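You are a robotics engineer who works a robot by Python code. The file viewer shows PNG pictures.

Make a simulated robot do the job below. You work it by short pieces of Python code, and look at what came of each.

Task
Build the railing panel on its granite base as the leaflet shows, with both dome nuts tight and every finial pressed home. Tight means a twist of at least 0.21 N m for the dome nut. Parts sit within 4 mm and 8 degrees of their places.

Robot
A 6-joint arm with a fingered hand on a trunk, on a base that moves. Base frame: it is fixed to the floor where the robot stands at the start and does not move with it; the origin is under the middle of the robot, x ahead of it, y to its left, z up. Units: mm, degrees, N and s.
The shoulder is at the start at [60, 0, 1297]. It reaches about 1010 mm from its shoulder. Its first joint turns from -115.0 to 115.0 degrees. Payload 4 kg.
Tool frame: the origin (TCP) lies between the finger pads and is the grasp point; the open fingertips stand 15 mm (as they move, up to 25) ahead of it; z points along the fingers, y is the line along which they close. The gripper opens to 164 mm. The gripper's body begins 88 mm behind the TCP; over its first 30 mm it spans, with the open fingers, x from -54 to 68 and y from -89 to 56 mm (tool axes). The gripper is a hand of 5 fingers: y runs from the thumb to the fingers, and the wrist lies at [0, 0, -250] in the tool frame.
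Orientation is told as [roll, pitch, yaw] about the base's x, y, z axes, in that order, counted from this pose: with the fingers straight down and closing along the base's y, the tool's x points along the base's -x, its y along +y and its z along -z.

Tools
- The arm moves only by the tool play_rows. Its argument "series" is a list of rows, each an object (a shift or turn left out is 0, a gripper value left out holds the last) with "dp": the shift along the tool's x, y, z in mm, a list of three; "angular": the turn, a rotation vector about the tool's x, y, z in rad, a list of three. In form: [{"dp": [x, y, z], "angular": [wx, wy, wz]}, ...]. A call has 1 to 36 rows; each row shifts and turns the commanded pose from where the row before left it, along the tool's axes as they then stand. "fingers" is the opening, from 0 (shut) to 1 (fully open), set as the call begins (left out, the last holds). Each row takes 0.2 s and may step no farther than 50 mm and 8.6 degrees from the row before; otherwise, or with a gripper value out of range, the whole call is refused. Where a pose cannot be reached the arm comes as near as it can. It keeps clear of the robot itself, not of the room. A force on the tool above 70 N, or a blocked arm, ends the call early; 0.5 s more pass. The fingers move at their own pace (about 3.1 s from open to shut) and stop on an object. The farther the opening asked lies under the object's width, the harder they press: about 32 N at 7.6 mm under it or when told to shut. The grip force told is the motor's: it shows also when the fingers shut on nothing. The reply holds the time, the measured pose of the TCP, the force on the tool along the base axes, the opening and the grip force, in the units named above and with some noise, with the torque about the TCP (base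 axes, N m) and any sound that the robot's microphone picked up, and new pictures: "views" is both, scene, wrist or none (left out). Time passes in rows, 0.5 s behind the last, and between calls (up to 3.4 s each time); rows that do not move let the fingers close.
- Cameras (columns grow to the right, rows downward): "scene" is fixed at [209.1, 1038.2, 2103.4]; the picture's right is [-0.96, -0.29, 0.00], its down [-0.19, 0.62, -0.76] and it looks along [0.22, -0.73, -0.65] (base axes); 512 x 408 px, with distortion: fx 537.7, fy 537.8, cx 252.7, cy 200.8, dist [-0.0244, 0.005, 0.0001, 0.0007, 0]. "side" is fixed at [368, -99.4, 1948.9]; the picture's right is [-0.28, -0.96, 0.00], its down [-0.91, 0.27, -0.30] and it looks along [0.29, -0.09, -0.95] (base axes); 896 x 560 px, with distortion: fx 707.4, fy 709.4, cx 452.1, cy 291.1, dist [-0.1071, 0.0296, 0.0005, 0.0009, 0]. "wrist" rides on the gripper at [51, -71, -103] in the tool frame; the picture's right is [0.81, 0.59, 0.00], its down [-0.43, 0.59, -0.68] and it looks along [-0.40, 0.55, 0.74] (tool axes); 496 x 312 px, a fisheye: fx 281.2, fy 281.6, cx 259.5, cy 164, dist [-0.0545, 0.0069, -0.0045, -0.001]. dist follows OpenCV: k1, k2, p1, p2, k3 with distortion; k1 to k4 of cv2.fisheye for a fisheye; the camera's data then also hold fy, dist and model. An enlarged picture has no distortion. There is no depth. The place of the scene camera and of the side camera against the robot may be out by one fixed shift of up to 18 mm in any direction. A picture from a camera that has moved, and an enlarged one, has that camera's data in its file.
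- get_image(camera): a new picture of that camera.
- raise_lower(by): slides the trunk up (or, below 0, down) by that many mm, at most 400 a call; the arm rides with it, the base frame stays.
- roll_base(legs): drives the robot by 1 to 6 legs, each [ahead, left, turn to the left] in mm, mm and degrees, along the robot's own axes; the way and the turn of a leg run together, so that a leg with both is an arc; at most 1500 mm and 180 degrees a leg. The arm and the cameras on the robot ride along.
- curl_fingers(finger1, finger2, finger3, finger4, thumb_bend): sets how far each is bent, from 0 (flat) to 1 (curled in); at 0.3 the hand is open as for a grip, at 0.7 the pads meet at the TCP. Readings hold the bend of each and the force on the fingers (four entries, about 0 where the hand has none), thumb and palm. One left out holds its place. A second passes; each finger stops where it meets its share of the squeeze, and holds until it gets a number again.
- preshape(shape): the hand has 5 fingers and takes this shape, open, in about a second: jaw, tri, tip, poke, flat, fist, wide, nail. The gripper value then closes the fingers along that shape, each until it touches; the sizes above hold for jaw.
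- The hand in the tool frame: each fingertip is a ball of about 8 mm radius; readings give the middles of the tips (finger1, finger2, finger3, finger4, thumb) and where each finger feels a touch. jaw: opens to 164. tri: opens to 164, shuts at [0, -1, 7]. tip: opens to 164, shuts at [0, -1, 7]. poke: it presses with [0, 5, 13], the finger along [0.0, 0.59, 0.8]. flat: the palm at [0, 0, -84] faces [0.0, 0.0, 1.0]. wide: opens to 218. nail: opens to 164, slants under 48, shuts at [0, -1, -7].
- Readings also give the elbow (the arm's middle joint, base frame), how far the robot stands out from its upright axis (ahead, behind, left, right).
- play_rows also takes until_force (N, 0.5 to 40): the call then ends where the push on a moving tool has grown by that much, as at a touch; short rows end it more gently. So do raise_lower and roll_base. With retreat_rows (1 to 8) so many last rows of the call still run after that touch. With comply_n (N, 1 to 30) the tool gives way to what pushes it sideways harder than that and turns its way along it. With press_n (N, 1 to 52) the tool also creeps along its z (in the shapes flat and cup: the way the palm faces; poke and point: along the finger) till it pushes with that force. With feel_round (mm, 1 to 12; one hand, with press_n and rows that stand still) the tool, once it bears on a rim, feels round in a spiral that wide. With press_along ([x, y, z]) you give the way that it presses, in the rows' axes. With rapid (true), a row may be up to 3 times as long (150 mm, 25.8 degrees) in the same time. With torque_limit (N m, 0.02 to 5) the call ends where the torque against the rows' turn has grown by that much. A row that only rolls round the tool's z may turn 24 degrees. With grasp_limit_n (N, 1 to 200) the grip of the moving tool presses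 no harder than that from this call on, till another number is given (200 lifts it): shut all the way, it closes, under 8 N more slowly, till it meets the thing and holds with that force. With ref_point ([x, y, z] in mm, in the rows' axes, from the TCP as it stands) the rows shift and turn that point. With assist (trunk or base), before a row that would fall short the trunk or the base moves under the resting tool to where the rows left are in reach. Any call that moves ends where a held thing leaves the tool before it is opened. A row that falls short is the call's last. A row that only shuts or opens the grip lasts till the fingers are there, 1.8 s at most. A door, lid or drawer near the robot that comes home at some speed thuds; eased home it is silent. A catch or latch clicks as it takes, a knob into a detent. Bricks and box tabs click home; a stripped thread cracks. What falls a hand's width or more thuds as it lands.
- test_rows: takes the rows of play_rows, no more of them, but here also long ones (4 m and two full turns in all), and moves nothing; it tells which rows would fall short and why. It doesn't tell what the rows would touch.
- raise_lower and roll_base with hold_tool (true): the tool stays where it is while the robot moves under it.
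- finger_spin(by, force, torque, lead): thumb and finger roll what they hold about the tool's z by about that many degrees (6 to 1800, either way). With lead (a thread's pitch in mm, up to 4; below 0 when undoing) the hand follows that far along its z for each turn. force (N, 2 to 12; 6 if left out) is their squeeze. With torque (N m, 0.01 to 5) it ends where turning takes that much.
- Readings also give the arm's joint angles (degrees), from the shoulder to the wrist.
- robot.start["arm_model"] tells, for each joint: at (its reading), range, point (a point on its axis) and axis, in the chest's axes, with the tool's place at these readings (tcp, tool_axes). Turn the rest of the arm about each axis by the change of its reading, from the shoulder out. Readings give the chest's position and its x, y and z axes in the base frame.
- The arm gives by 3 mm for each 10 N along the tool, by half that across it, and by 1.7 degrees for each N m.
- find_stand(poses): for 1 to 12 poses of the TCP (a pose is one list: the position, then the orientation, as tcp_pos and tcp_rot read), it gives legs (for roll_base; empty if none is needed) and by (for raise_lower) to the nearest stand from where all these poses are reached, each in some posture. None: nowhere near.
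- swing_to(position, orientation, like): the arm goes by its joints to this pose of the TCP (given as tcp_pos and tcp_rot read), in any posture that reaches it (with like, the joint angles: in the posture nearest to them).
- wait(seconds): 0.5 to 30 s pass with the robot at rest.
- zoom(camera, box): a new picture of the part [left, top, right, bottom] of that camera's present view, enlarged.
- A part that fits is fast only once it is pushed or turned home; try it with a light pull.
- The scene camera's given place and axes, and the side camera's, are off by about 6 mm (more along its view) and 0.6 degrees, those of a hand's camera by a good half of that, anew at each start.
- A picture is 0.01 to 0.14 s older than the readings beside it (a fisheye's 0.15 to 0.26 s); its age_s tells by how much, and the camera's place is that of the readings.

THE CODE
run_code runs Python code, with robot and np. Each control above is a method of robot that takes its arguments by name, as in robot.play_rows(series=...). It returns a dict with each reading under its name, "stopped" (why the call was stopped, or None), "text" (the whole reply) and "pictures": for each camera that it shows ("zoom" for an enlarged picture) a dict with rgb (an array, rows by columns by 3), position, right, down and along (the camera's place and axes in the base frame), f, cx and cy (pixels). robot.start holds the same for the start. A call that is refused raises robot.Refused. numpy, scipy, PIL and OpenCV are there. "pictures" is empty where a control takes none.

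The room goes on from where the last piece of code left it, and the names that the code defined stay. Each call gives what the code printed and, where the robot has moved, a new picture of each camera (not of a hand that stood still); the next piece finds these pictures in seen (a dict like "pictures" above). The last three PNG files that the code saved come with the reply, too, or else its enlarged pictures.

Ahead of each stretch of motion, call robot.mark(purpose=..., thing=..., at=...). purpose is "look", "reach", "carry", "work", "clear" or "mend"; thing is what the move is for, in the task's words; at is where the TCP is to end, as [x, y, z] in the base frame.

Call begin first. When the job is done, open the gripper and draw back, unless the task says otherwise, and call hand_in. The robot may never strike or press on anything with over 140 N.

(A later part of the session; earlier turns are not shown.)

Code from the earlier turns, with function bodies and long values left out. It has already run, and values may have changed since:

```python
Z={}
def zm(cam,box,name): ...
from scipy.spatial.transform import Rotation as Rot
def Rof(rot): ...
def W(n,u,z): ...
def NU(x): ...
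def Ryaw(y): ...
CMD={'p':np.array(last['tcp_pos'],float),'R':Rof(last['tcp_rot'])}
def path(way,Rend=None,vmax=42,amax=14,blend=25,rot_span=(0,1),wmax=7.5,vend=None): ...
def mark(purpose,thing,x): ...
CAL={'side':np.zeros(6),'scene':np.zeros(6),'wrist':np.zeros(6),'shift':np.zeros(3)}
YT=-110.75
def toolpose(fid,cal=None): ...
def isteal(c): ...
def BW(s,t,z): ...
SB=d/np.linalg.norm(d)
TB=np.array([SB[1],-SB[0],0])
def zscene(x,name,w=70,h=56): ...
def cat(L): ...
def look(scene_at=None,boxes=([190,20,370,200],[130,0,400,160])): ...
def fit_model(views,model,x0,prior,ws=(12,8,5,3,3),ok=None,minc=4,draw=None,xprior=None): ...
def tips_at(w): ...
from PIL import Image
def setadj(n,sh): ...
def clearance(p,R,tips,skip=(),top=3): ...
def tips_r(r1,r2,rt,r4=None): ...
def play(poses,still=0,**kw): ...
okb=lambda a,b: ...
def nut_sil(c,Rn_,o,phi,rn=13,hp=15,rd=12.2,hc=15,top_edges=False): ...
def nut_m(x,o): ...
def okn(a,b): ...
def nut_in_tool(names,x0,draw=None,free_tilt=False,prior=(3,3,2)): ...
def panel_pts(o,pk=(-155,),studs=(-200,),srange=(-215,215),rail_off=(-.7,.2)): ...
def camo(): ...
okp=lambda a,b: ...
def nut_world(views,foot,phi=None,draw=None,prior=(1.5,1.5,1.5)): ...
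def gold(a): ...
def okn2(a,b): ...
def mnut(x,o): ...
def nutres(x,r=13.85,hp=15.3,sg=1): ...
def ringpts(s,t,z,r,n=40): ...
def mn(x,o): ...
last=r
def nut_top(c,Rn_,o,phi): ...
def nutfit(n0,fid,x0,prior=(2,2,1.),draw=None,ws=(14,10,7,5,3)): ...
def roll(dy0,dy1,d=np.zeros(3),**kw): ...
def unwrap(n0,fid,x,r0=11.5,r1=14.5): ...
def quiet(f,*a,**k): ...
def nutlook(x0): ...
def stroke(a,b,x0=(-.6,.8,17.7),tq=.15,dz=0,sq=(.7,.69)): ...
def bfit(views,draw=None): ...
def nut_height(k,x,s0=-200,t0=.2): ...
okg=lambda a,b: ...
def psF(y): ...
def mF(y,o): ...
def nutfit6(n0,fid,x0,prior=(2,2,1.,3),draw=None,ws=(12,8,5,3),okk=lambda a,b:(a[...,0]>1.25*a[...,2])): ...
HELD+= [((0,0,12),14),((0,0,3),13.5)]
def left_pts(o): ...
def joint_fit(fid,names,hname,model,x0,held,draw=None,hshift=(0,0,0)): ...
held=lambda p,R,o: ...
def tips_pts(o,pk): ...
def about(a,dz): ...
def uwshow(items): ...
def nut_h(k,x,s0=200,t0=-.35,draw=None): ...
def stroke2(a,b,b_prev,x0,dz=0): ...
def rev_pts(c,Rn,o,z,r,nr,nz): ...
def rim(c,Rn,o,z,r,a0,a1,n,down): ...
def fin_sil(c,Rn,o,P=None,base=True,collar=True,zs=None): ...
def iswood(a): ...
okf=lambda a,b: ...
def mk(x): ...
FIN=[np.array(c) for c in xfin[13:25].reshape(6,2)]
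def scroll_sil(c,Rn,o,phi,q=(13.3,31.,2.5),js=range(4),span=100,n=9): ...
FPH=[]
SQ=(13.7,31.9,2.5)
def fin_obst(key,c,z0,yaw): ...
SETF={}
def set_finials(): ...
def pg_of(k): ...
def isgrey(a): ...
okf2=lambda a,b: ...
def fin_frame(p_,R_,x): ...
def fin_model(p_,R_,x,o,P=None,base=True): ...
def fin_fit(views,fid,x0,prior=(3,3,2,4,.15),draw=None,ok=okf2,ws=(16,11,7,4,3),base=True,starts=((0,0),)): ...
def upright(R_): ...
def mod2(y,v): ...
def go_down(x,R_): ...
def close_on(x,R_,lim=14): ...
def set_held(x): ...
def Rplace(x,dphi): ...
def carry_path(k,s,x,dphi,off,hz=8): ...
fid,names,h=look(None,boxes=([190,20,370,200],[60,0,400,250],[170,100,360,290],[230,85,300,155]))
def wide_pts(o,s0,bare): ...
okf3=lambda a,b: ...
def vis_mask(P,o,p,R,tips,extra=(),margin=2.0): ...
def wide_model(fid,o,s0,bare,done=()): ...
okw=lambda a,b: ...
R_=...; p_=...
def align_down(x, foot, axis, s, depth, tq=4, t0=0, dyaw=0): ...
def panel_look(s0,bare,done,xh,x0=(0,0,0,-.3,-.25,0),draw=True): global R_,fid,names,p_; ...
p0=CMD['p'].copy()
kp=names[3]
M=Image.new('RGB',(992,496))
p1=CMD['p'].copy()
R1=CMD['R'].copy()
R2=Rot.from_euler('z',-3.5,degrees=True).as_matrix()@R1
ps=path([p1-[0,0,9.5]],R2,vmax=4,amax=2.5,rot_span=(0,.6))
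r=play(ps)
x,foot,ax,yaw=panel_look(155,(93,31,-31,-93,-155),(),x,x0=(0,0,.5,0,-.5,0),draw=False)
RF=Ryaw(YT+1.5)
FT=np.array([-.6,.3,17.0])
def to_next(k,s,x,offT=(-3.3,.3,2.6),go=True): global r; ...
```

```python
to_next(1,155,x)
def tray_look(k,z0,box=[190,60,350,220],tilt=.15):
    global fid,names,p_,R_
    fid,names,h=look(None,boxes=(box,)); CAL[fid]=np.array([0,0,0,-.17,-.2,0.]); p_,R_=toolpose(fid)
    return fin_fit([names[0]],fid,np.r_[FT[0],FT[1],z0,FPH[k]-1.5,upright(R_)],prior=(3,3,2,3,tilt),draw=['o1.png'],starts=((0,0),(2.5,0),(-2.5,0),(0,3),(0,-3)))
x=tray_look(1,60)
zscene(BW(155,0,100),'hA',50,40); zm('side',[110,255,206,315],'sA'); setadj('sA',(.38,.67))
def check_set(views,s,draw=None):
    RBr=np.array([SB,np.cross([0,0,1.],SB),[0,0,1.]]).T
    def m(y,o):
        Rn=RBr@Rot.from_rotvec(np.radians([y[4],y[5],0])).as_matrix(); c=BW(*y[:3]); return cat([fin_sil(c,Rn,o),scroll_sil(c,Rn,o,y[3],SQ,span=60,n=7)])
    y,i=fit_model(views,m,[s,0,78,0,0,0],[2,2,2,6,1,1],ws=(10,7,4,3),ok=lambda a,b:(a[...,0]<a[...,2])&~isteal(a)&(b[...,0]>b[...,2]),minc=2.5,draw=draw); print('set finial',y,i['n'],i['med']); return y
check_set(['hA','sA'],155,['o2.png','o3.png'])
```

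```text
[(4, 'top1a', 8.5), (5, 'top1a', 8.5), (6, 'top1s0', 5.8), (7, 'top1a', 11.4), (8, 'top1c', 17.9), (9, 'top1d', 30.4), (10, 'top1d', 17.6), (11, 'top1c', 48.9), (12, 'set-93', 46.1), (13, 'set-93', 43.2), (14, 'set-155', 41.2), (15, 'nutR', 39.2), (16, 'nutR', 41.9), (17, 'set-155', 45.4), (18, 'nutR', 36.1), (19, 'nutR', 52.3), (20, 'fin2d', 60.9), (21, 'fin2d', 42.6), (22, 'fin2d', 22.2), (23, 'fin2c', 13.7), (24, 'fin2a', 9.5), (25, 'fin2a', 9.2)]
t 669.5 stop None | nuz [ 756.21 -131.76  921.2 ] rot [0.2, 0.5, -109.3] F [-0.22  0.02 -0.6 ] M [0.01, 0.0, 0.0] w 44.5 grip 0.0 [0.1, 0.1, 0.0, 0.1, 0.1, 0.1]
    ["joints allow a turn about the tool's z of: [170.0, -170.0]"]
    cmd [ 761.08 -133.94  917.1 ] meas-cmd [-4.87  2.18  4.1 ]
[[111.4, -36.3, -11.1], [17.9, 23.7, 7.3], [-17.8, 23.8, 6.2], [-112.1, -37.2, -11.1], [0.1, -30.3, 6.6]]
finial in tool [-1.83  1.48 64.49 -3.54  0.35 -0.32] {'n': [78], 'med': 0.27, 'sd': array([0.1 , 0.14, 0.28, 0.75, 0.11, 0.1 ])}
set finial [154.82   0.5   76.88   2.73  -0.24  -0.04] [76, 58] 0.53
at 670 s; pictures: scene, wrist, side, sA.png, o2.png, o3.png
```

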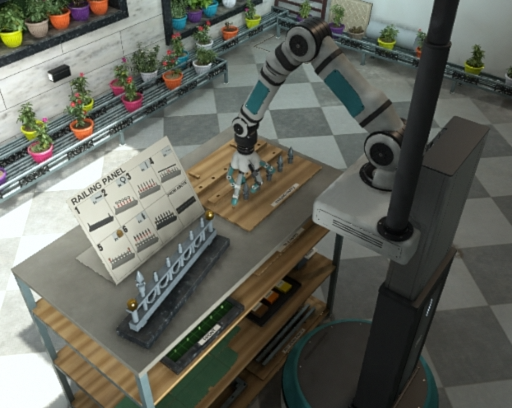

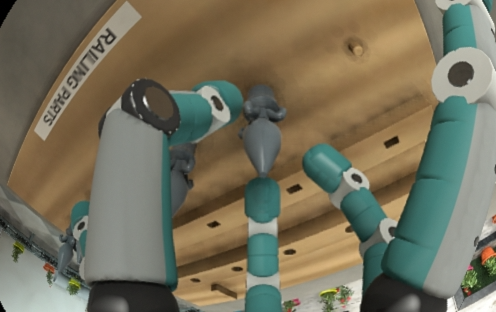

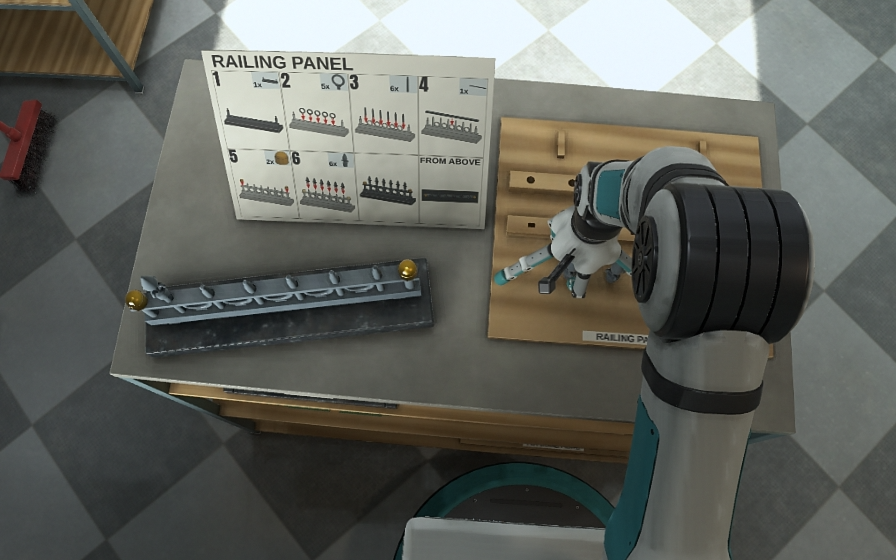

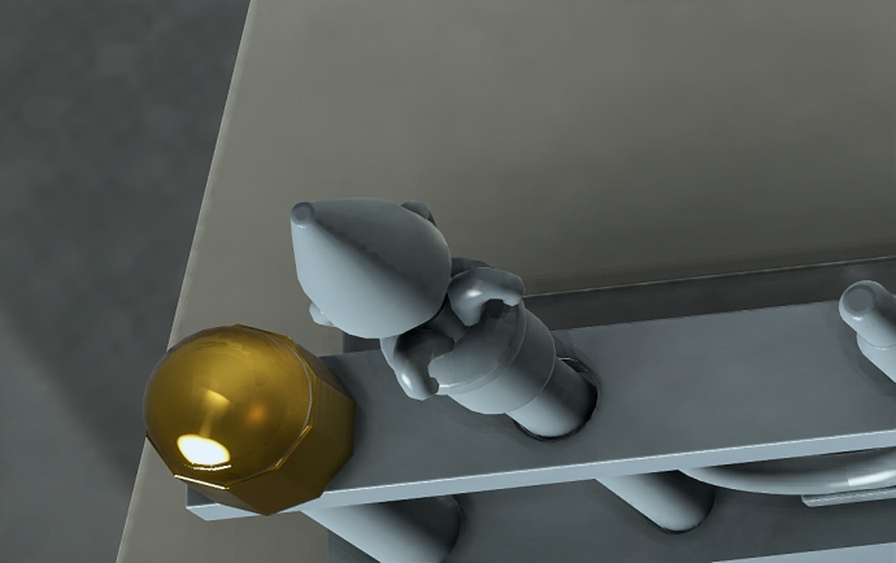

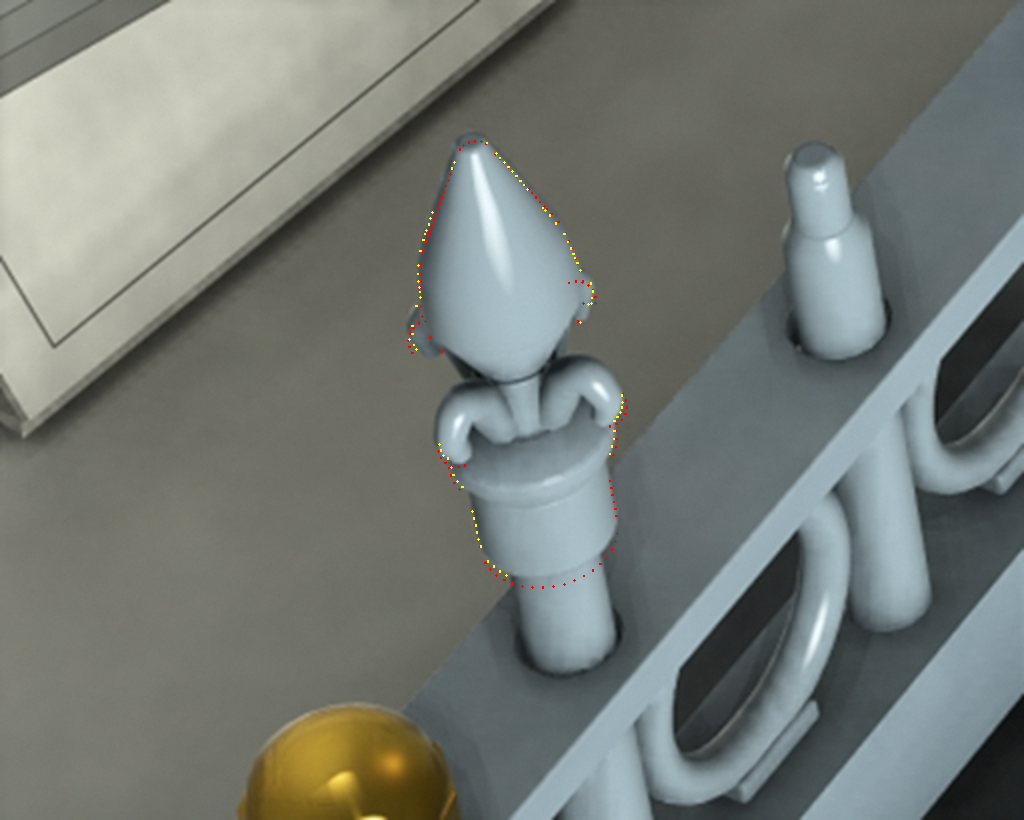

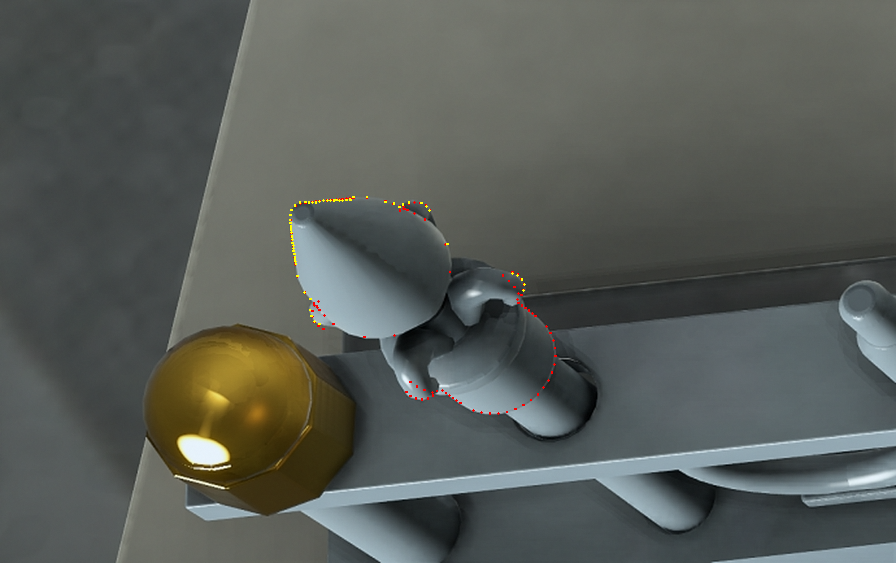

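```python
def pick(k,x):
    r=go_down(x,R_)
    x=tray_look(k,FT[2],box=[170,100,360,290])
    assert np.linalg.norm(x[:2]-FT[:2])<4 and abs(x[2]-FT[2])<3.5
    d=R_@(x[:3]-FT); p0=CMD['p'].copy()
    r=play([(p0+d,CMD['R'])],still=6,fingers=0,grasp_limit_n=16); print(r['fingertips'],r['touch'])
    global fid,names
    fid,names,h=look(None,boxes=([170,100,360,290],)); CAL[fid]=np.array([0,0,0,-.17,-.2,0.])
    return fin_fit([names[0]],fid,np.r_[-1,-.3,16.3,x[3]+1,0,0],prior=(3,3,1.5,4,2),draw=['o1.png'])
xh=pick(1,x)
```

```text
t 672.4 stop stopped in row 6: the force on the tool changed by as much as was asked; the commanded pose now lies on the row's line, as far along as the tool got | nuz [ 760.3  -132.68  874.6 ] rot [0.2, 0.5, -109.3] F [-0.26  0.97 -0.2 ] M [0.01, 0.02, 0.0] w 44.2 grip 0.0 [0.0, 0.1, 0.0, 0.1, 0.2, 0.0]
    ["joints allow a turn about the tool's z of: [170.0, -170.0]", "stopped in row 6: the force on the tool changed by as much as was asked; the commanded pose now lies on the row's line, as far along as the tool got"]
    cmd [ 760.3  -132.68  874.6 ] meas-cmd [0. 0. 0.]
finial in tool [-2.03 -0.31 16.45 -2.61  0.25 -0.34] {'n': [91], 'med': 0.36, 'sd': array([0.08, 0.12, 0.13, 0.51, 0.12, 0.1 ])}
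t 674.2 stop None | nuz [ 760.45 -133.37  874.7 ] rot [0.3, 0.5, -109.3] F [-0.43 -0.27  0.  ] M [0.01, 0.0, 0.01] w 11.8 grip 10.7 [0.0, 8.2, 5.9, 0.0, 11.7, 0.0]
    ['mean force: [0.31, 0.09, 0.73]', 'touch: [-, [4.7, 6.9, 6.9], [-5.9, 6.8, 6.1], -, [-0.2, -9.0, 6.8]]', "joints allow a turn about the tool's z of: [170.0, -170.0]"]
    cmd [ 764.59 -136.31  871.04] meas-cmd [-4.14  2.94  3.66]
[[110.5, -36.4, -9.0], [8.8, 12.1, 6.4], [-9.0, 11.9, 6.0], [-111.2, -35.3, -8.7], [-0.9, -14.0, 7.4]] [None, [4.7, 6.9, 6.9], [-5.9, 6.8, 6.1], None, [-0.2, -9.0, 6.8]]
finial in tool [-0.61 -0.23 16.89 -4.13  0.01 -0.58] {'n': [74], 'med': 0.22, 'sd': array([0.09, 0.18, 0.21, 0.63, 0.27, 0.19])}
at 674 s; pictures: scene, wrist, side, w213_0.png, w214_0.png, o1.png
```

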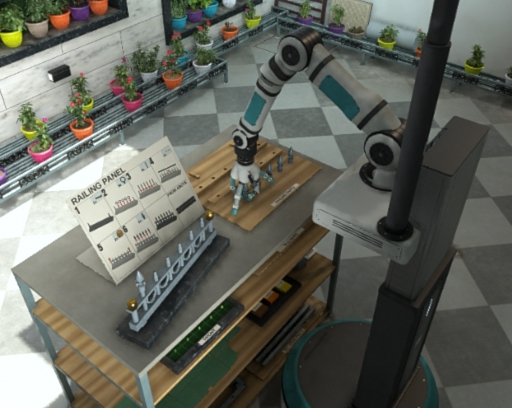

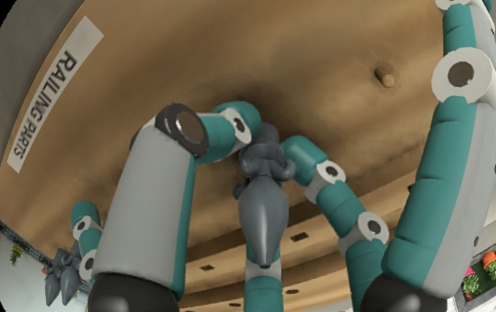

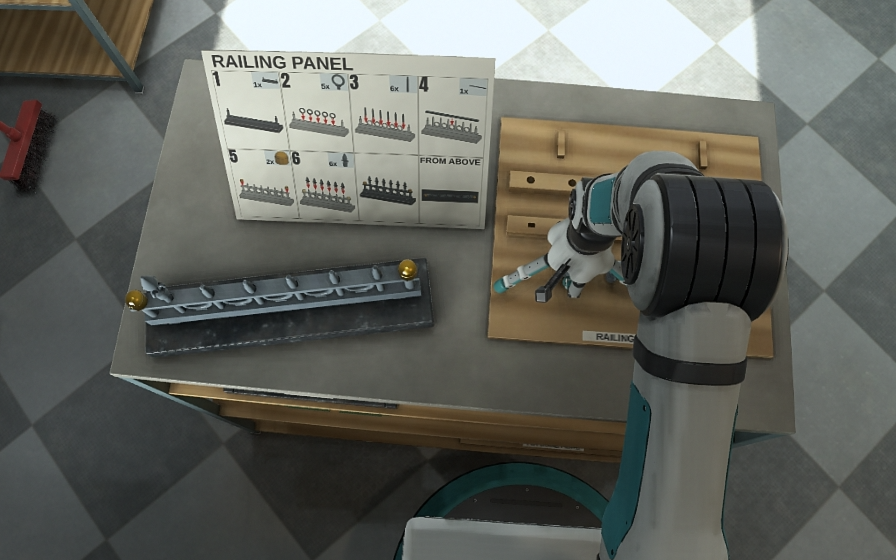

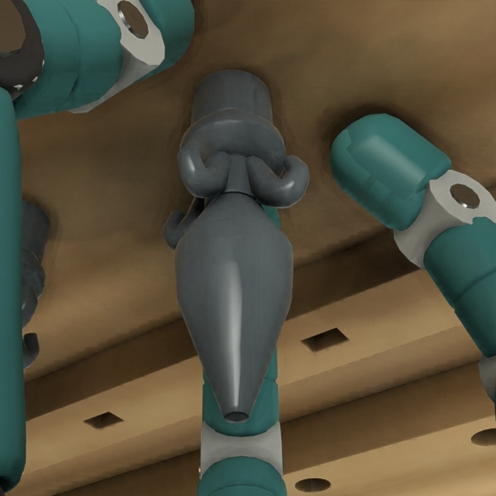

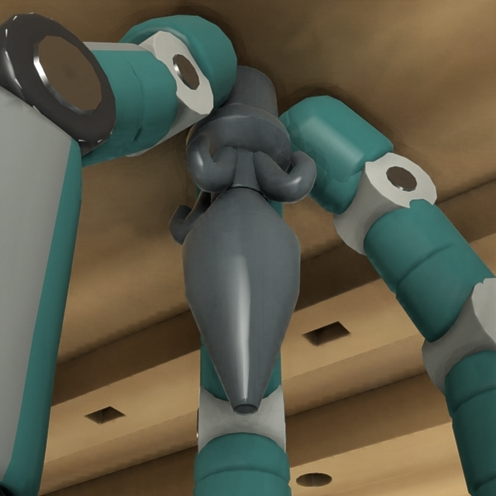

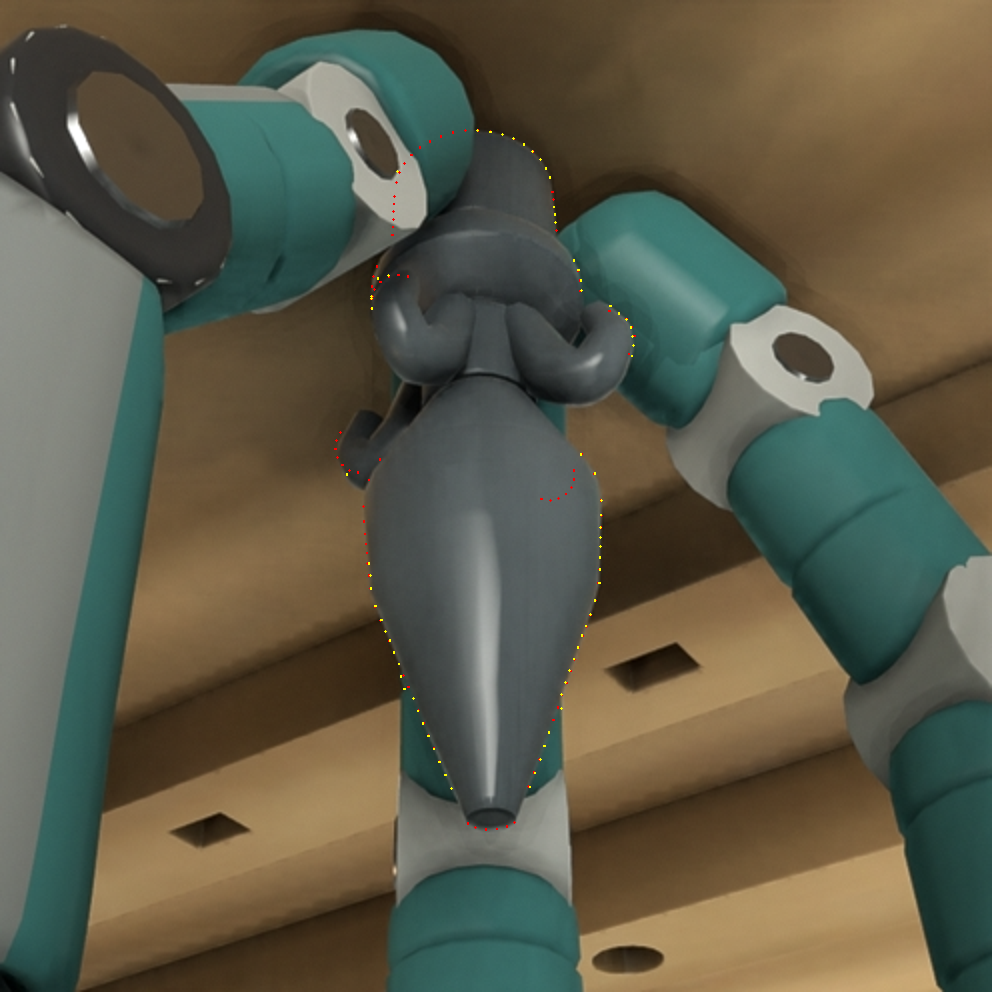

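```python
def resync(): CMD['p']=np.array(last['tcp_pos'],float); CMD['R']=Rof(last['tcp_rot'])
def carry(k,s,x,go=True,offP=(0,0,0),hz=8):
    global r
    resync(); FIN[k]=None; set_finials(); set_held(x)
    dphi=float(np.clip(x[3]+1.0,-3,1.5)); Rp=Rplace(x,dphi); tgt=BW(s,0,89.5+hz)-Rp@x[:3]-(offP[0]*SB+offP[1]*TB+np.array([0,0,offP[2]])); c=NU(CMD['p']); e=NU(tgt)
    pre=[(CMD['p']+[0,0,z],CMD['R']) for z in (3,)]
    um=min(-25,e[1]-130)
    way=[W(c[0],c[1],962),W(min(728,e[0]+20),um,1045),tgt+[0,0,14]-16*SB-5*TB,tgt]
    p0=CMD['p'].copy(); CMD['p']=pre[-1][0]; ps=pre+path(way,Rp,vmax=48,amax=11,blend=[40,55,14],rot_span=(.2,.85),vend=7); CMD['p']=p0
    worst=[]
    for rr in (93,104,118):
        cl=[(j,)+tuple(clearance(p+[0,0,1],R,tips_r(rr,16,16),top=1,skip=(f'set{s}',))[0]) for j,(p,R) in enumerate(ps)]; worst.append(min(cl[2:],key=lambda t:t[2]))
        if rr==104: print(cl)
    print(len(ps),worst,'dy',-dphi)
    if not go: return
    assert min(w[2] for w in worst)>2.5
    mark('carry','finial',tgt-[0,0,20]); r=play(ps); print(r['fingertips'])
carry(1,93,xh,go=False)
```

```text
[(0, 'fin3a', 1.2), (1, 'fin3a', 3.6), (2, 'fin3d', 9.8), (3, 'fin3d', 21.0), (4, 'fin3d', 39.4), (5, 'fin3d', 72.0), (6, 'nutR', 70.4), (7, 'nutR', 65.5), (8, 'nutR', 67.7), (9, 'nutR', 46.1), (10, 'nutR', 31.0), (11, 'set-155', 28.2), (12, 'set-93', 27.7), (13, 'set-93', 25.4), (14, 'set-31', 23.7), (15, 'set31', 24.3), (16, 'set31', 23.7), (17, 'top1a', 22.1), (18, 'top1c', 20.3), (19, 'top1d', 17.8), (20, 'top1d', 16.7)]
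21 [(2, 'fin3s2', 8.6), (2, 'fin3d', 9.8), (2, 'fin3d', 17.3)] dy 3.0
at 674 s; pictures: none, as the robot has not moved
```

```python
carry(1,93,xh)
BARE=[31,-31,-93,-155]; DONE=[155]
x,foot,ax,yaw=panel_look(93,BARE,DONE,xh,x0=(0,0,0,-.2,-.3,0))
HELD.clear()
for rr in (93,104,118): print(clearance(p_-[0,0,foot[2]-77],R_,tips_r(rr,16,16),skip=('set93',),top=3))
```

```text
[(0, 'fin3a', 1.2), (1, 'fin3a', 3.6), (2, 'fin3d', 9.8), (3, 'fin3d', 21.0), (4, 'fin3d', 39.4), (5, 'fin3d', 72.0), (6, 'nutR', 70.4), (7, 'nutR', 65.5), (8, 'nutR', 67.7), (9, 'nutR', 46.1), (10, 'nutR', 31.0), (11, 'set-155', 28.2), (12, 'set-93', 27.7), (13, 'set-93', 25.4), (14, 'set-31', 23.7), (15, 'set31', 24.3), (16, 'set31', 23.7), (17, 'top1a', 22.1), (18, 'top1c', 20.3), (19, 'top1d', 17.8), (20, 'top1d', 16.7)]
21 [(2, 'fin3s2', 8.6), (2, 'fin3d', 9.8), (2, 'fin3d', 17.3)] dy 3.0
t 678.9 stop None | nuz [ 652.28  403.39 1028.1 ] rot [-0.2, 0.1, -96.9] F [ 0.2  -0.25 -0.4 ] M [-0.01, 0.03, -0.01] w 11.7 grip 15.7 [0.0, 9.4, 8.4, 0.0, 14.6, 0.0]
    ['touch: [-, [4.4, 8.3, 7.4], [-6.9, 7.5, 6.1], -, [1.4, -9.1, 7.5]]', "joints allow a turn about the tool's z of: [130.0, -210.0]"]
    cmd [ 651.42  405.49 1031.4 ] meas-cmd [ 0.86 -2.1  -3.3 ]
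[[90.0, -29.8, 5.2], [8.9, 11.1, 7.1], [-9.2, 10.9, 5.8], [-88.8, -29.9, 5.3], [0.2, -12.6, 6.8]]
f215 pnp d [-1.66  0.89  0.01] [-0.28 -0.73 -0.06] [116, 138, 27] 0.15 [0.1  0.11 0.16]
finial in tool [ -1.5    1.4   16.3  -11.95  -0.82  -2.66] {'n': [89], 'med': 0.22, 'sd': array([0.09, 0.16, 0.2 , 0.47, 0.28, 0.16])}
tool [ 93.26  -1.81 112.32] reading [ 91.23   0.66 111.09] cmd [ 93.45   0.21 114.39] | foot [91.8  -0.18 96.03] axis [ 2.72 -1.51] turn -9.2
[('top1d', 14.4), ('top1c', 15.4), ('nutL', 16.4)]
[('top1a', 10.8), ('top1c', 11.2), ('top1d', 12.4)]
[('top1d', 14.8), ('top1c', 15.2), ('top1a', 16.7)]
at 679 s; pictures: scene, wrist, side, p1.png, p2.png, o1.png
```

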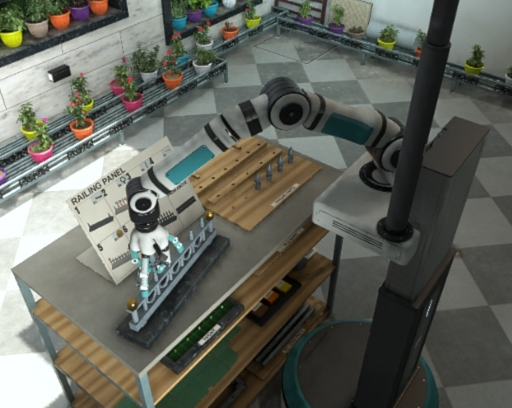

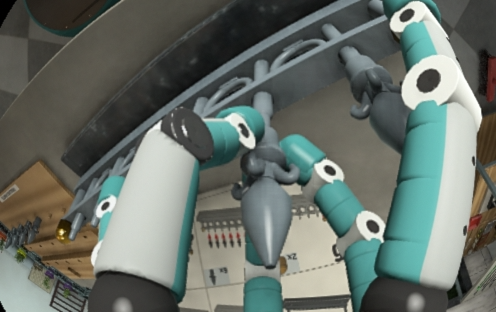

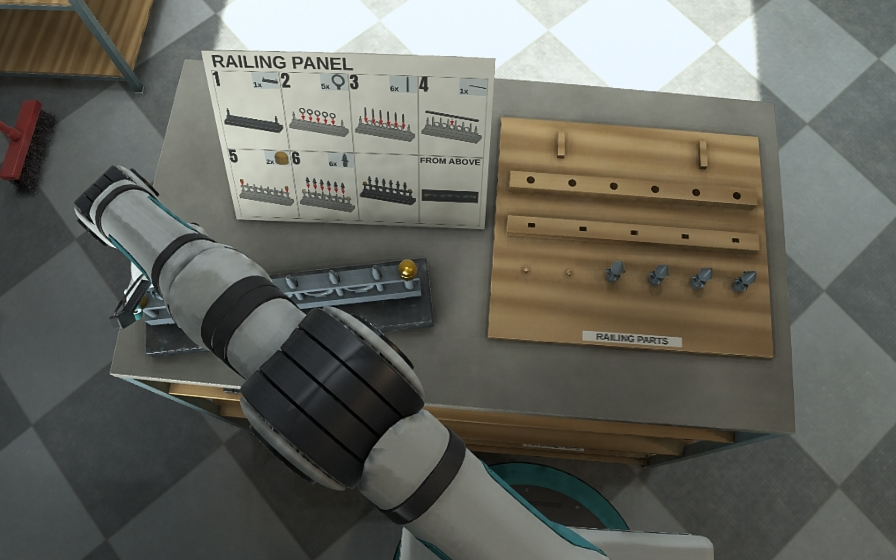

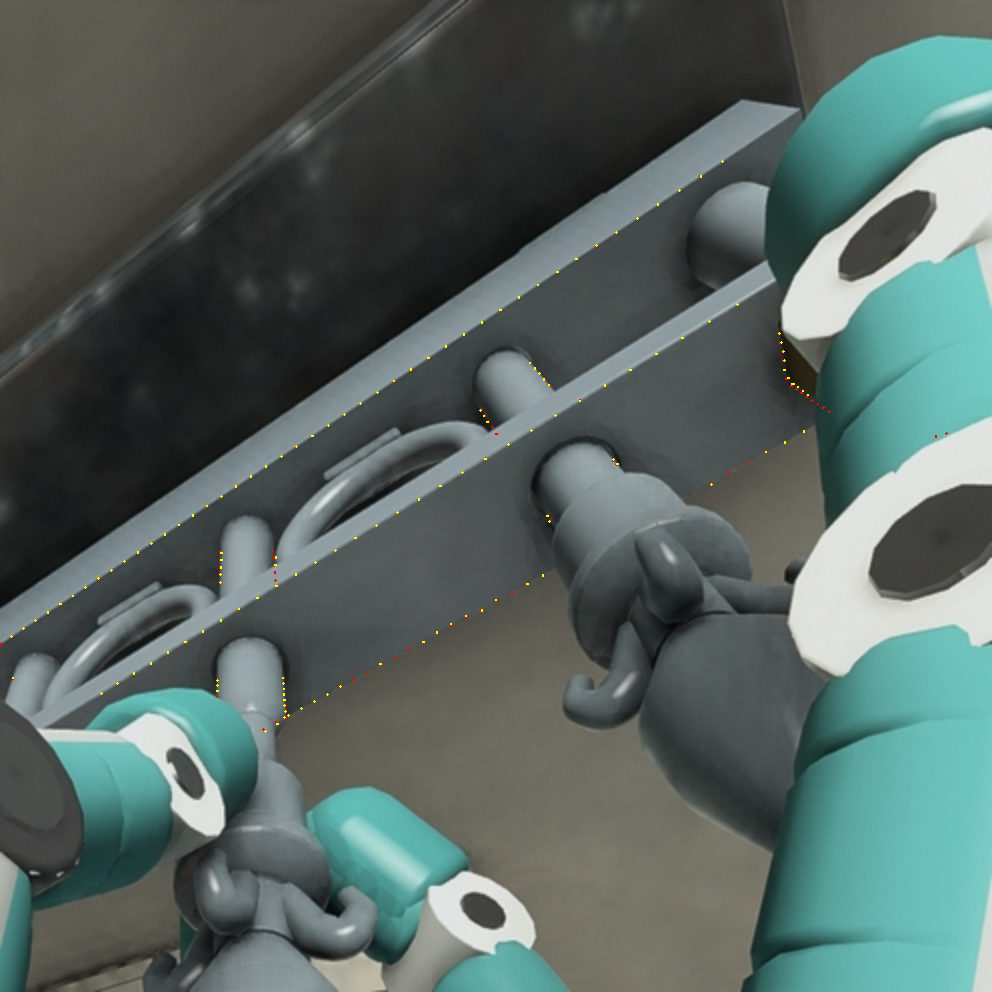

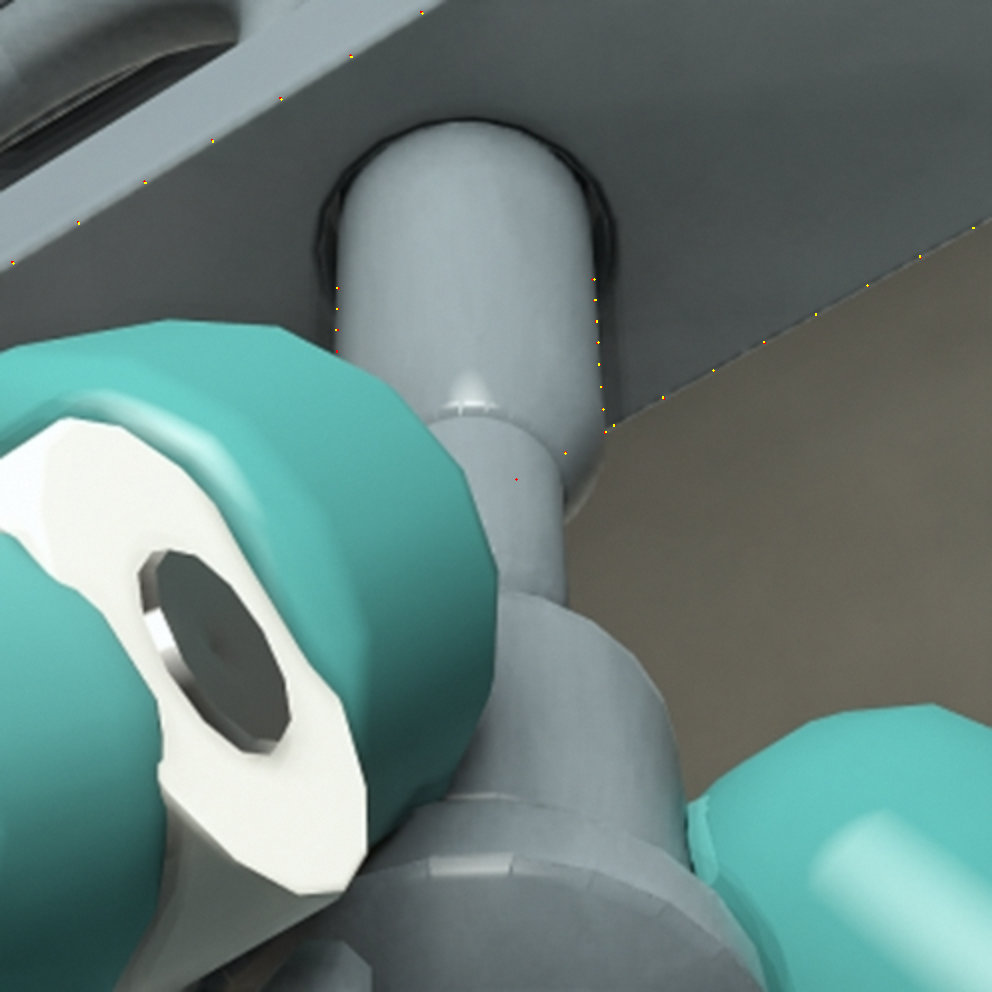

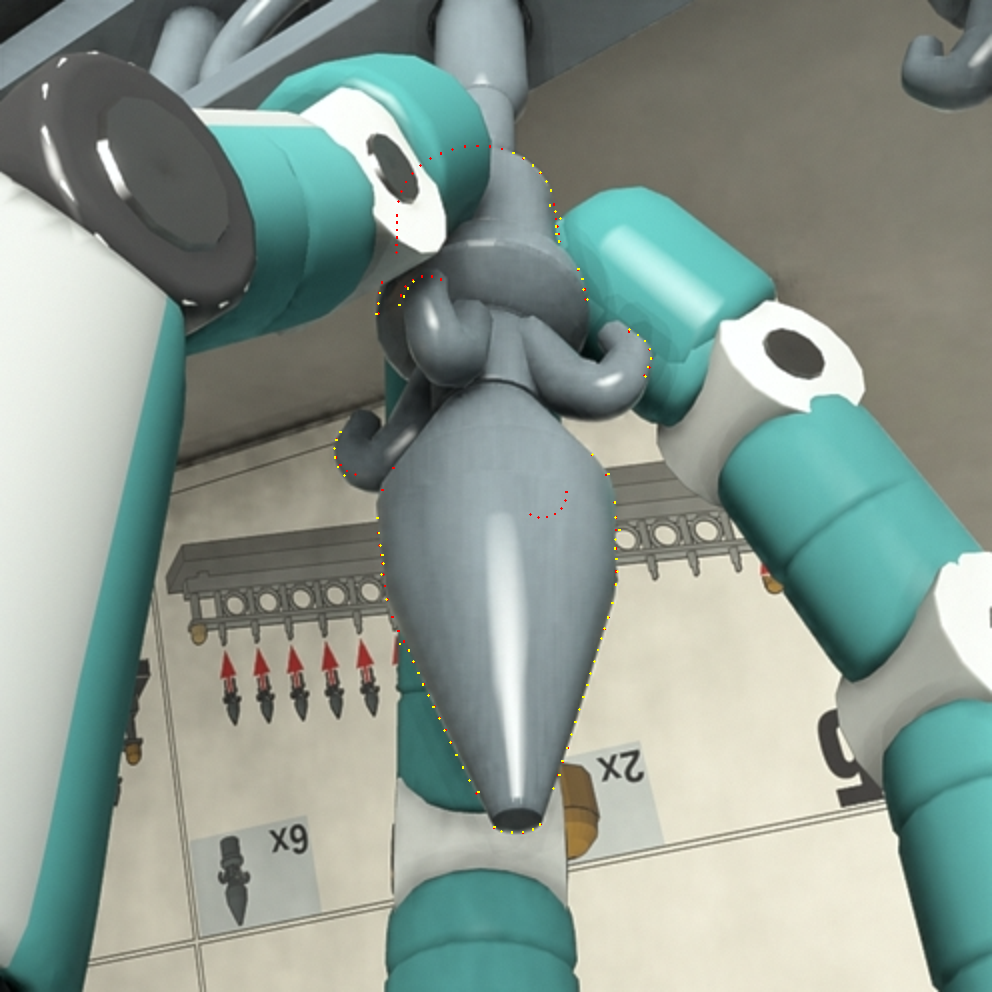

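```python
x,foot,ax,yaw=panel_look(93,BARE,DONE,x,x0=tuple(CAL[fid]) if False else (0,0,0,-.2,-.3,0),draw=True)
print(x,foot,ax,yaw)
for dyw in (0,3,5,7,9):
    Rc=Rot.from_rotvec([0,0,np.radians(dyw)]).as_matrix()
    for dz in (0,-10,-19,-21):
        R1=Rc@R_; p1=p_+(R_-R1)@x[:3]+(93-foot[0])*SB+(0-foot[1])*TB+[0,0,dz]
        print(dyw,dz,clearance(p1,R1,np.array(last['fingertips']),skip=('set93',),top=3), [clearance(p1,R1,tips_r(rr,16,16),skip=('set93',),top=1) for rr in (104,118)])
```

```text
f216 pnp d [-1.65  0.88 -0.  ] [-0.27 -0.73 -0.06] [118, 144, 27] 0.15 [0.1  0.11 0.16]
finial in tool [ -1.51   1.4   16.25 -12.04  -0.89  -2.71] {'n': [89], 'med': 0.23, 'sd': array([0.09, 0.17, 0.2 , 0.5 , 0.28, 0.16])}
tool [ 93.25  -1.81 112.3 ] reading [ 91.23   0.66 111.09] cmd [ 93.45   0.21 114.39] | foot [91.79 -0.17 96.07] axis [ 2.75 -1.59] turn -9.3
[ -1.51   1.4   16.25 -12.04  -0.89  -2.71] [91.79 -0.17 96.07] [ 2.75 -1.59] -9.252036862194988
0 0 [('top1s2', 22.7), ('top1s3', 23.3), ('nutL', 23.5)] [[('top1d', 17.6)], [('top1d', 23.2)]]
0 -10 [('nutL', 18.2), ('top1d', 18.5), ('top1c', 20.5)] [[('top1c', 14.1)], [('top1d', 18.4)]]
0 -19 [('top1d', 14.4), ('top1c', 15.6), ('nutL', 16.0)] [[('top1a', 10.9)], [('top1d', 14.8)]]
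0 -21 [('top1d', 13.5), ('top1c', 14.6), ('nutL', 15.9)] [[('top1a', 10.3)], [('top1d', 14.0)]]
3 0 [('top1s3', 22.1), ('top1a', 23.4), ('top1s2', 24.5)] [[('top1c', 20.5)], [('top1s3', 22.5)]]
3 -10 [('top1s3', 20.6), ('set31', 21.2), ('top1d', 21.3)] [[('top1c', 17.0)], [('top1s3', 21.1)]]
3 -19 [('top1d', 17.3), ('top1c', 18.3), ('top1a', 20.3)] [[('top1a', 13.9)], [('set-31', 17.0)]]
3 -21 [('top1d', 16.5), ('top1c', 17.4), ('top1a', 19.1)] [[('top1a', 13.2)], [('set-31', 16.0)]]
5 0 [('top1s3', 21.3), ('top1a', 22.1), ('set31', 23.9)] [[('top1s3', 21.7)], [('top1s3', 21.7)]]
5 -10 [('top1s3', 19.5), ('set31', 20.0), ('top1a', 21.6)] [[('set-31', 18.4)], [('set-31', 20.1)]]
5 -19 [('set31', 19.1), ('top1s3', 19.2), ('top1d', 19.3)] [[('set-31', 15.4)], [('set-31', 13.7)]]
5 -21 [('top1d', 18.5), ('set31', 19.1), ('top1s3', 19.1)] [[('set-31', 15.1)], [('set-31', 12.6)]]
7 0 [('top1s3', 20.4), ('top1a', 20.8), ('set31', 22.9)] [[('top1s3', 20.8)], [('top1s3', 20.8)]]
7 -10 [('top1s3', 18.6), ('set31', 18.9), ('top1a', 20.0)] [[('set-31', 16.0)], [('set-31', 17.8)]]
7 -19 [('set31', 17.9), ('top1s3', 18.0), ('top1a', 19.0)] [[('set-31', 12.7)], [('set-31', 10.7)]]
7 -21 [('set31', 17.9), ('top1s3', 17.9), ('top1a', 19.0)] [[('set-31', 12.4)], [('set-31', 9.4)]]
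9 0 [('top1a', 19.5), ('top1s3', 19.6), ('top1c', 21.8)] [[('top1a', 19.7)], [('top1a', 19.7)]]
9 -10 [('top1s3', 17.6), ('set31', 18.0), ('top1a', 18.4)] [[('set-31', 14.0)], [('set-31', 15.9)]]
9 -19 [('top1s3', 16.8), ('set31', 17.0), ('top1a', 17.4)] [[('set-31', 10.4)], [('set-31', 8.1)]]
9 -21 [('top1s3', 16.7), ('set31', 17.0), ('top1a', 17.4)] [[('set-31', 10.0)], [('set-31', 6.6)]]
at 679 s; pictures: p1.png, p2.png, o1.png
```

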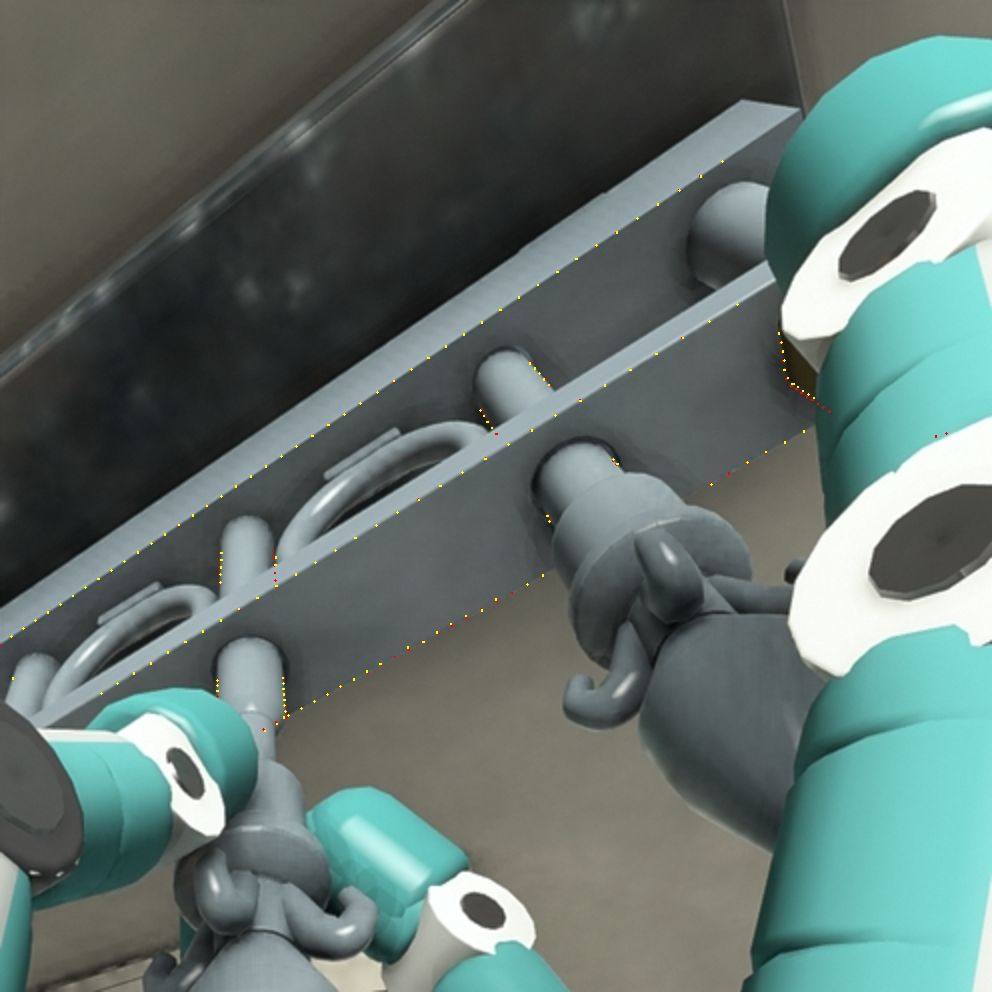

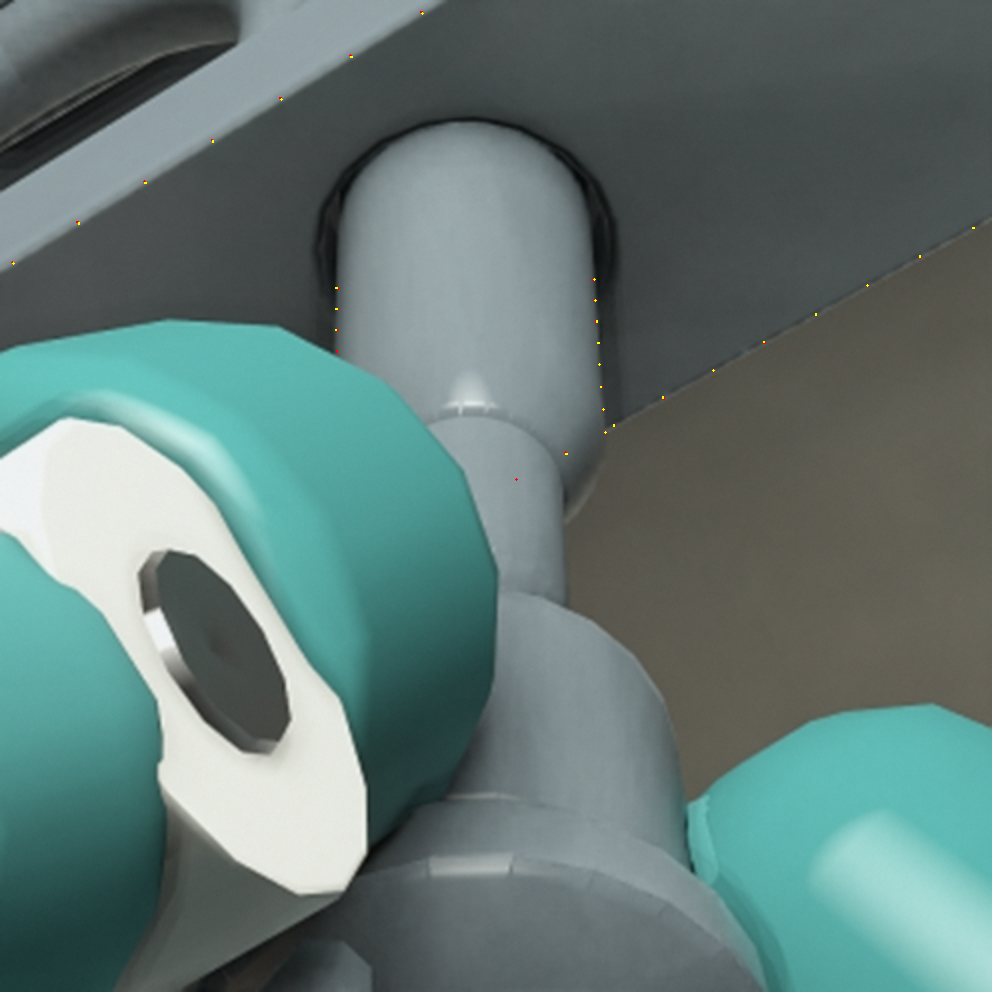

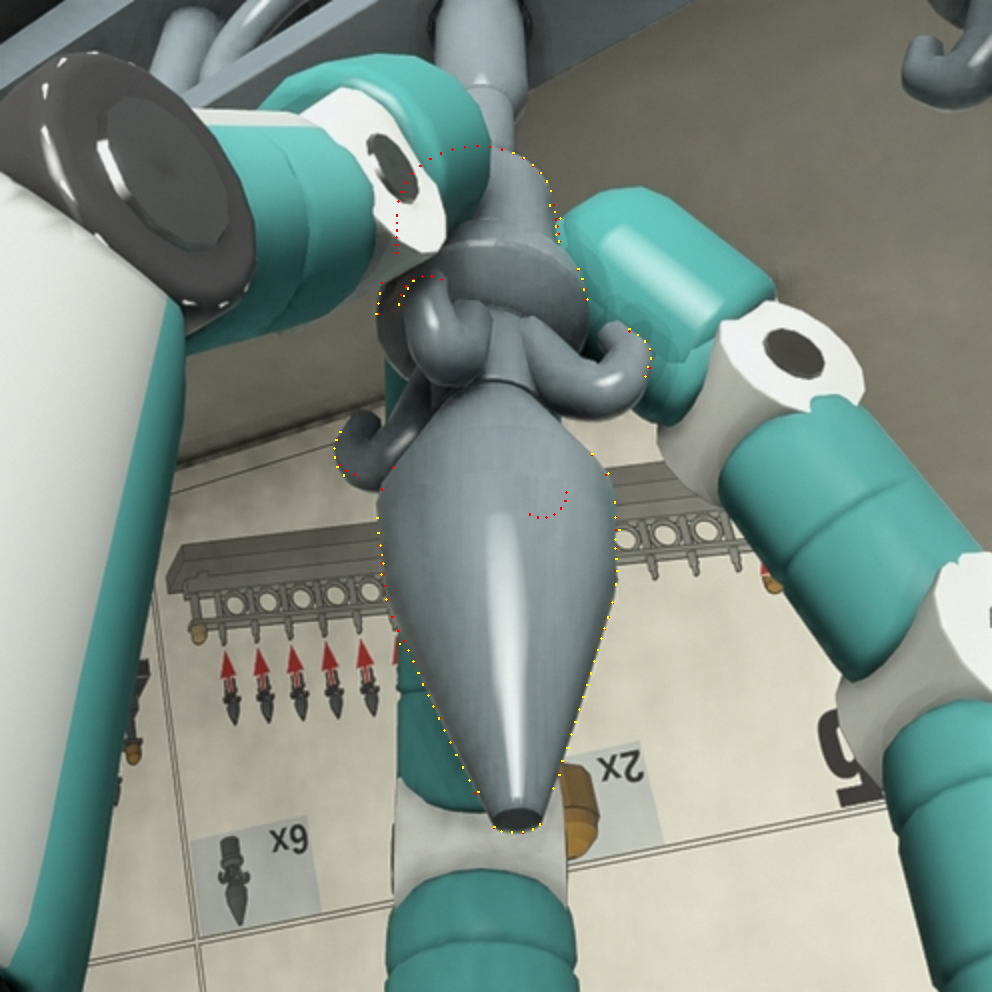

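```python
mark('carry','finial',BW(93,0,94))
r=align_down(x,foot,ax,93,21.5,tq=4,dyaw=8.5)
print(r['text'])
```

```text
t 680.6 stop stopped in row 6: the force on the tool changed by as much as was asked; the commanded pose now lies on the row's line, as far along as the tool got | nuz [ 654.38  408.03 1021.4 ] rot [-1.5, 3.3, -89.0] F [-0.47  0.68  0.7 ] M [0.01, 0.01, -0.03] w 11.7 grip 15.7 [0.0, 10.6, 9.3, 0.0, 15.5, 0.0]
    ['touch: [-, [5.0, 7.3, 7.1], [-5.8, 7.0, 5.6], -, [0.8, -8.4, 5.4]]', "joints allow a turn about the tool's z of: [140.0, -200.0]", "stopped in row 6: the force on the tool changed by as much as was asked; the commanded pose now lies on the row's line, as far along as the tool got"]
    cmd [ 654.38  408.03 1021.4 ] meas-cmd [0. 0. 0.]
time_s: 680.6
tcp_pos: [756.1, 151.7, 1021.4]
tcp_rot: [-1.5, 3.3, -89.0]
wrist_force: [-0.2, 0.8, 0.7]
moment: [0.01, 0.01, -0.03]
width: 11.7
finger_force: 15.7
shape: tip
bend: [0.27, 0.67, 0.67, 0.27, 0.67]
finger forces: [0.0, 10.6, 9.3, 0.0, 15.5, 0.0]
fingertips: [[90.0, -29.8, 5.2], [8.9, 11.1, 7.1], [-9.2, 10.9, 5.8], [-88.8, -29.9, 5.3], [0.0, -13.1, 5.7]]
touch: [-, [5.0, 7.3, 7.1], [-5.8, 7.0, 5.6], -, [0.8, -8.4, 5.4]]
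joint angles: [-52.8, 55.2, 0.0, 68.6, 4.4, 55.7, 28.7]
elbow: [457.1, -58.8, 1466.3]
joints allow a turn about the tool's z of: [140.0, -200.0]
trunk travel left (down, up): [-825.0, 165.0]
robot x, y, heading: [137.1, -201.2, -20.7]
stands out: [527.0, 337.0, 633.0, 308.0]
chest position: [140.9, -198.7, 1296.7]
chest axes: [[0.9368, -0.3498, -0.0012], [0.3498, 0.9368, -0.0029], [0.0022, 0.0023, 1.0]]
stopped in row 6: the force on the tool changed by as much as was asked; the commanded pose now lies on the row's line, as far along as the tool got
at 681 s; pictures: scene, wrist, side
```

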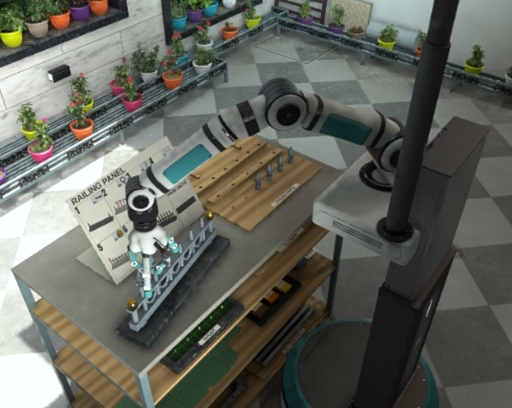

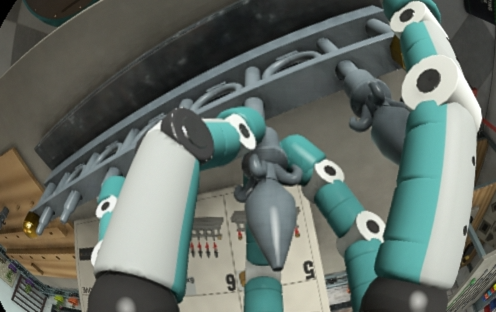

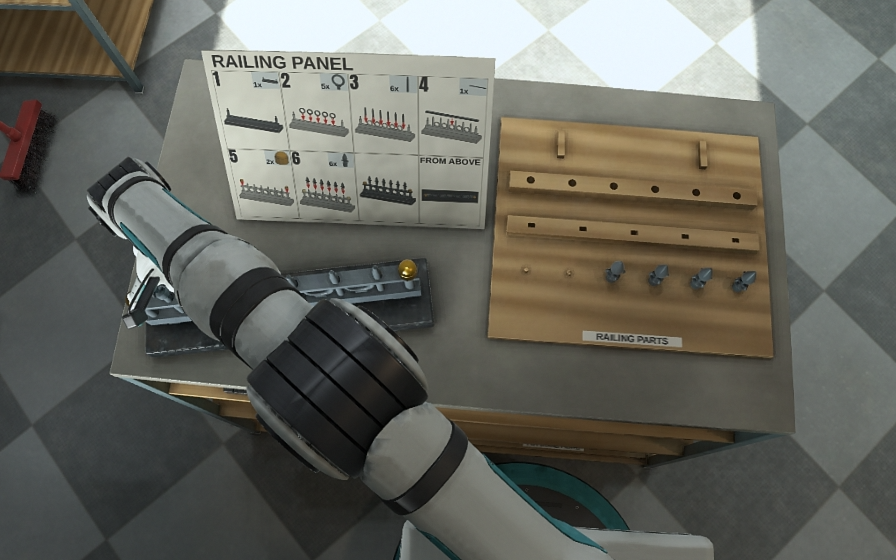

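```python
x,foot,ax,yaw=panel_look(93,BARE,DONE,x,x0=(0,0,0,-.2,-.3,0),draw=True)
print(x,foot,ax,yaw)
```

```text
f217 pnp d [-1.02 -0.19  1.33] [-0.25 -0.74 -0.03] [111, 144, 19] 0.16 [0.1  0.1  0.16]
finial in tool [ -1.64   1.57  16.09 -12.97   1.04  -3.89] {'n': [80], 'med': 0.28, 'sd': array([0.1 , 0.16, 0.22, 0.52, 0.29, 0.16])}
tool [ 95.96   1.49 106.62] reading [ 95.4    3.59 104.39] cmd [ 97.62   3.14 107.69] | foot [95.43  2.97 90.45] axis [1.22 1.6 ] turn -2.0
[ -1.64   1.57  16.09 -12.97   1.04  -3.89] [95.43  2.97 90.45] [1.22 1.6 ] -1.9531771152544135
at 681 s; pictures: p1.png, p2.png, o1.png
```

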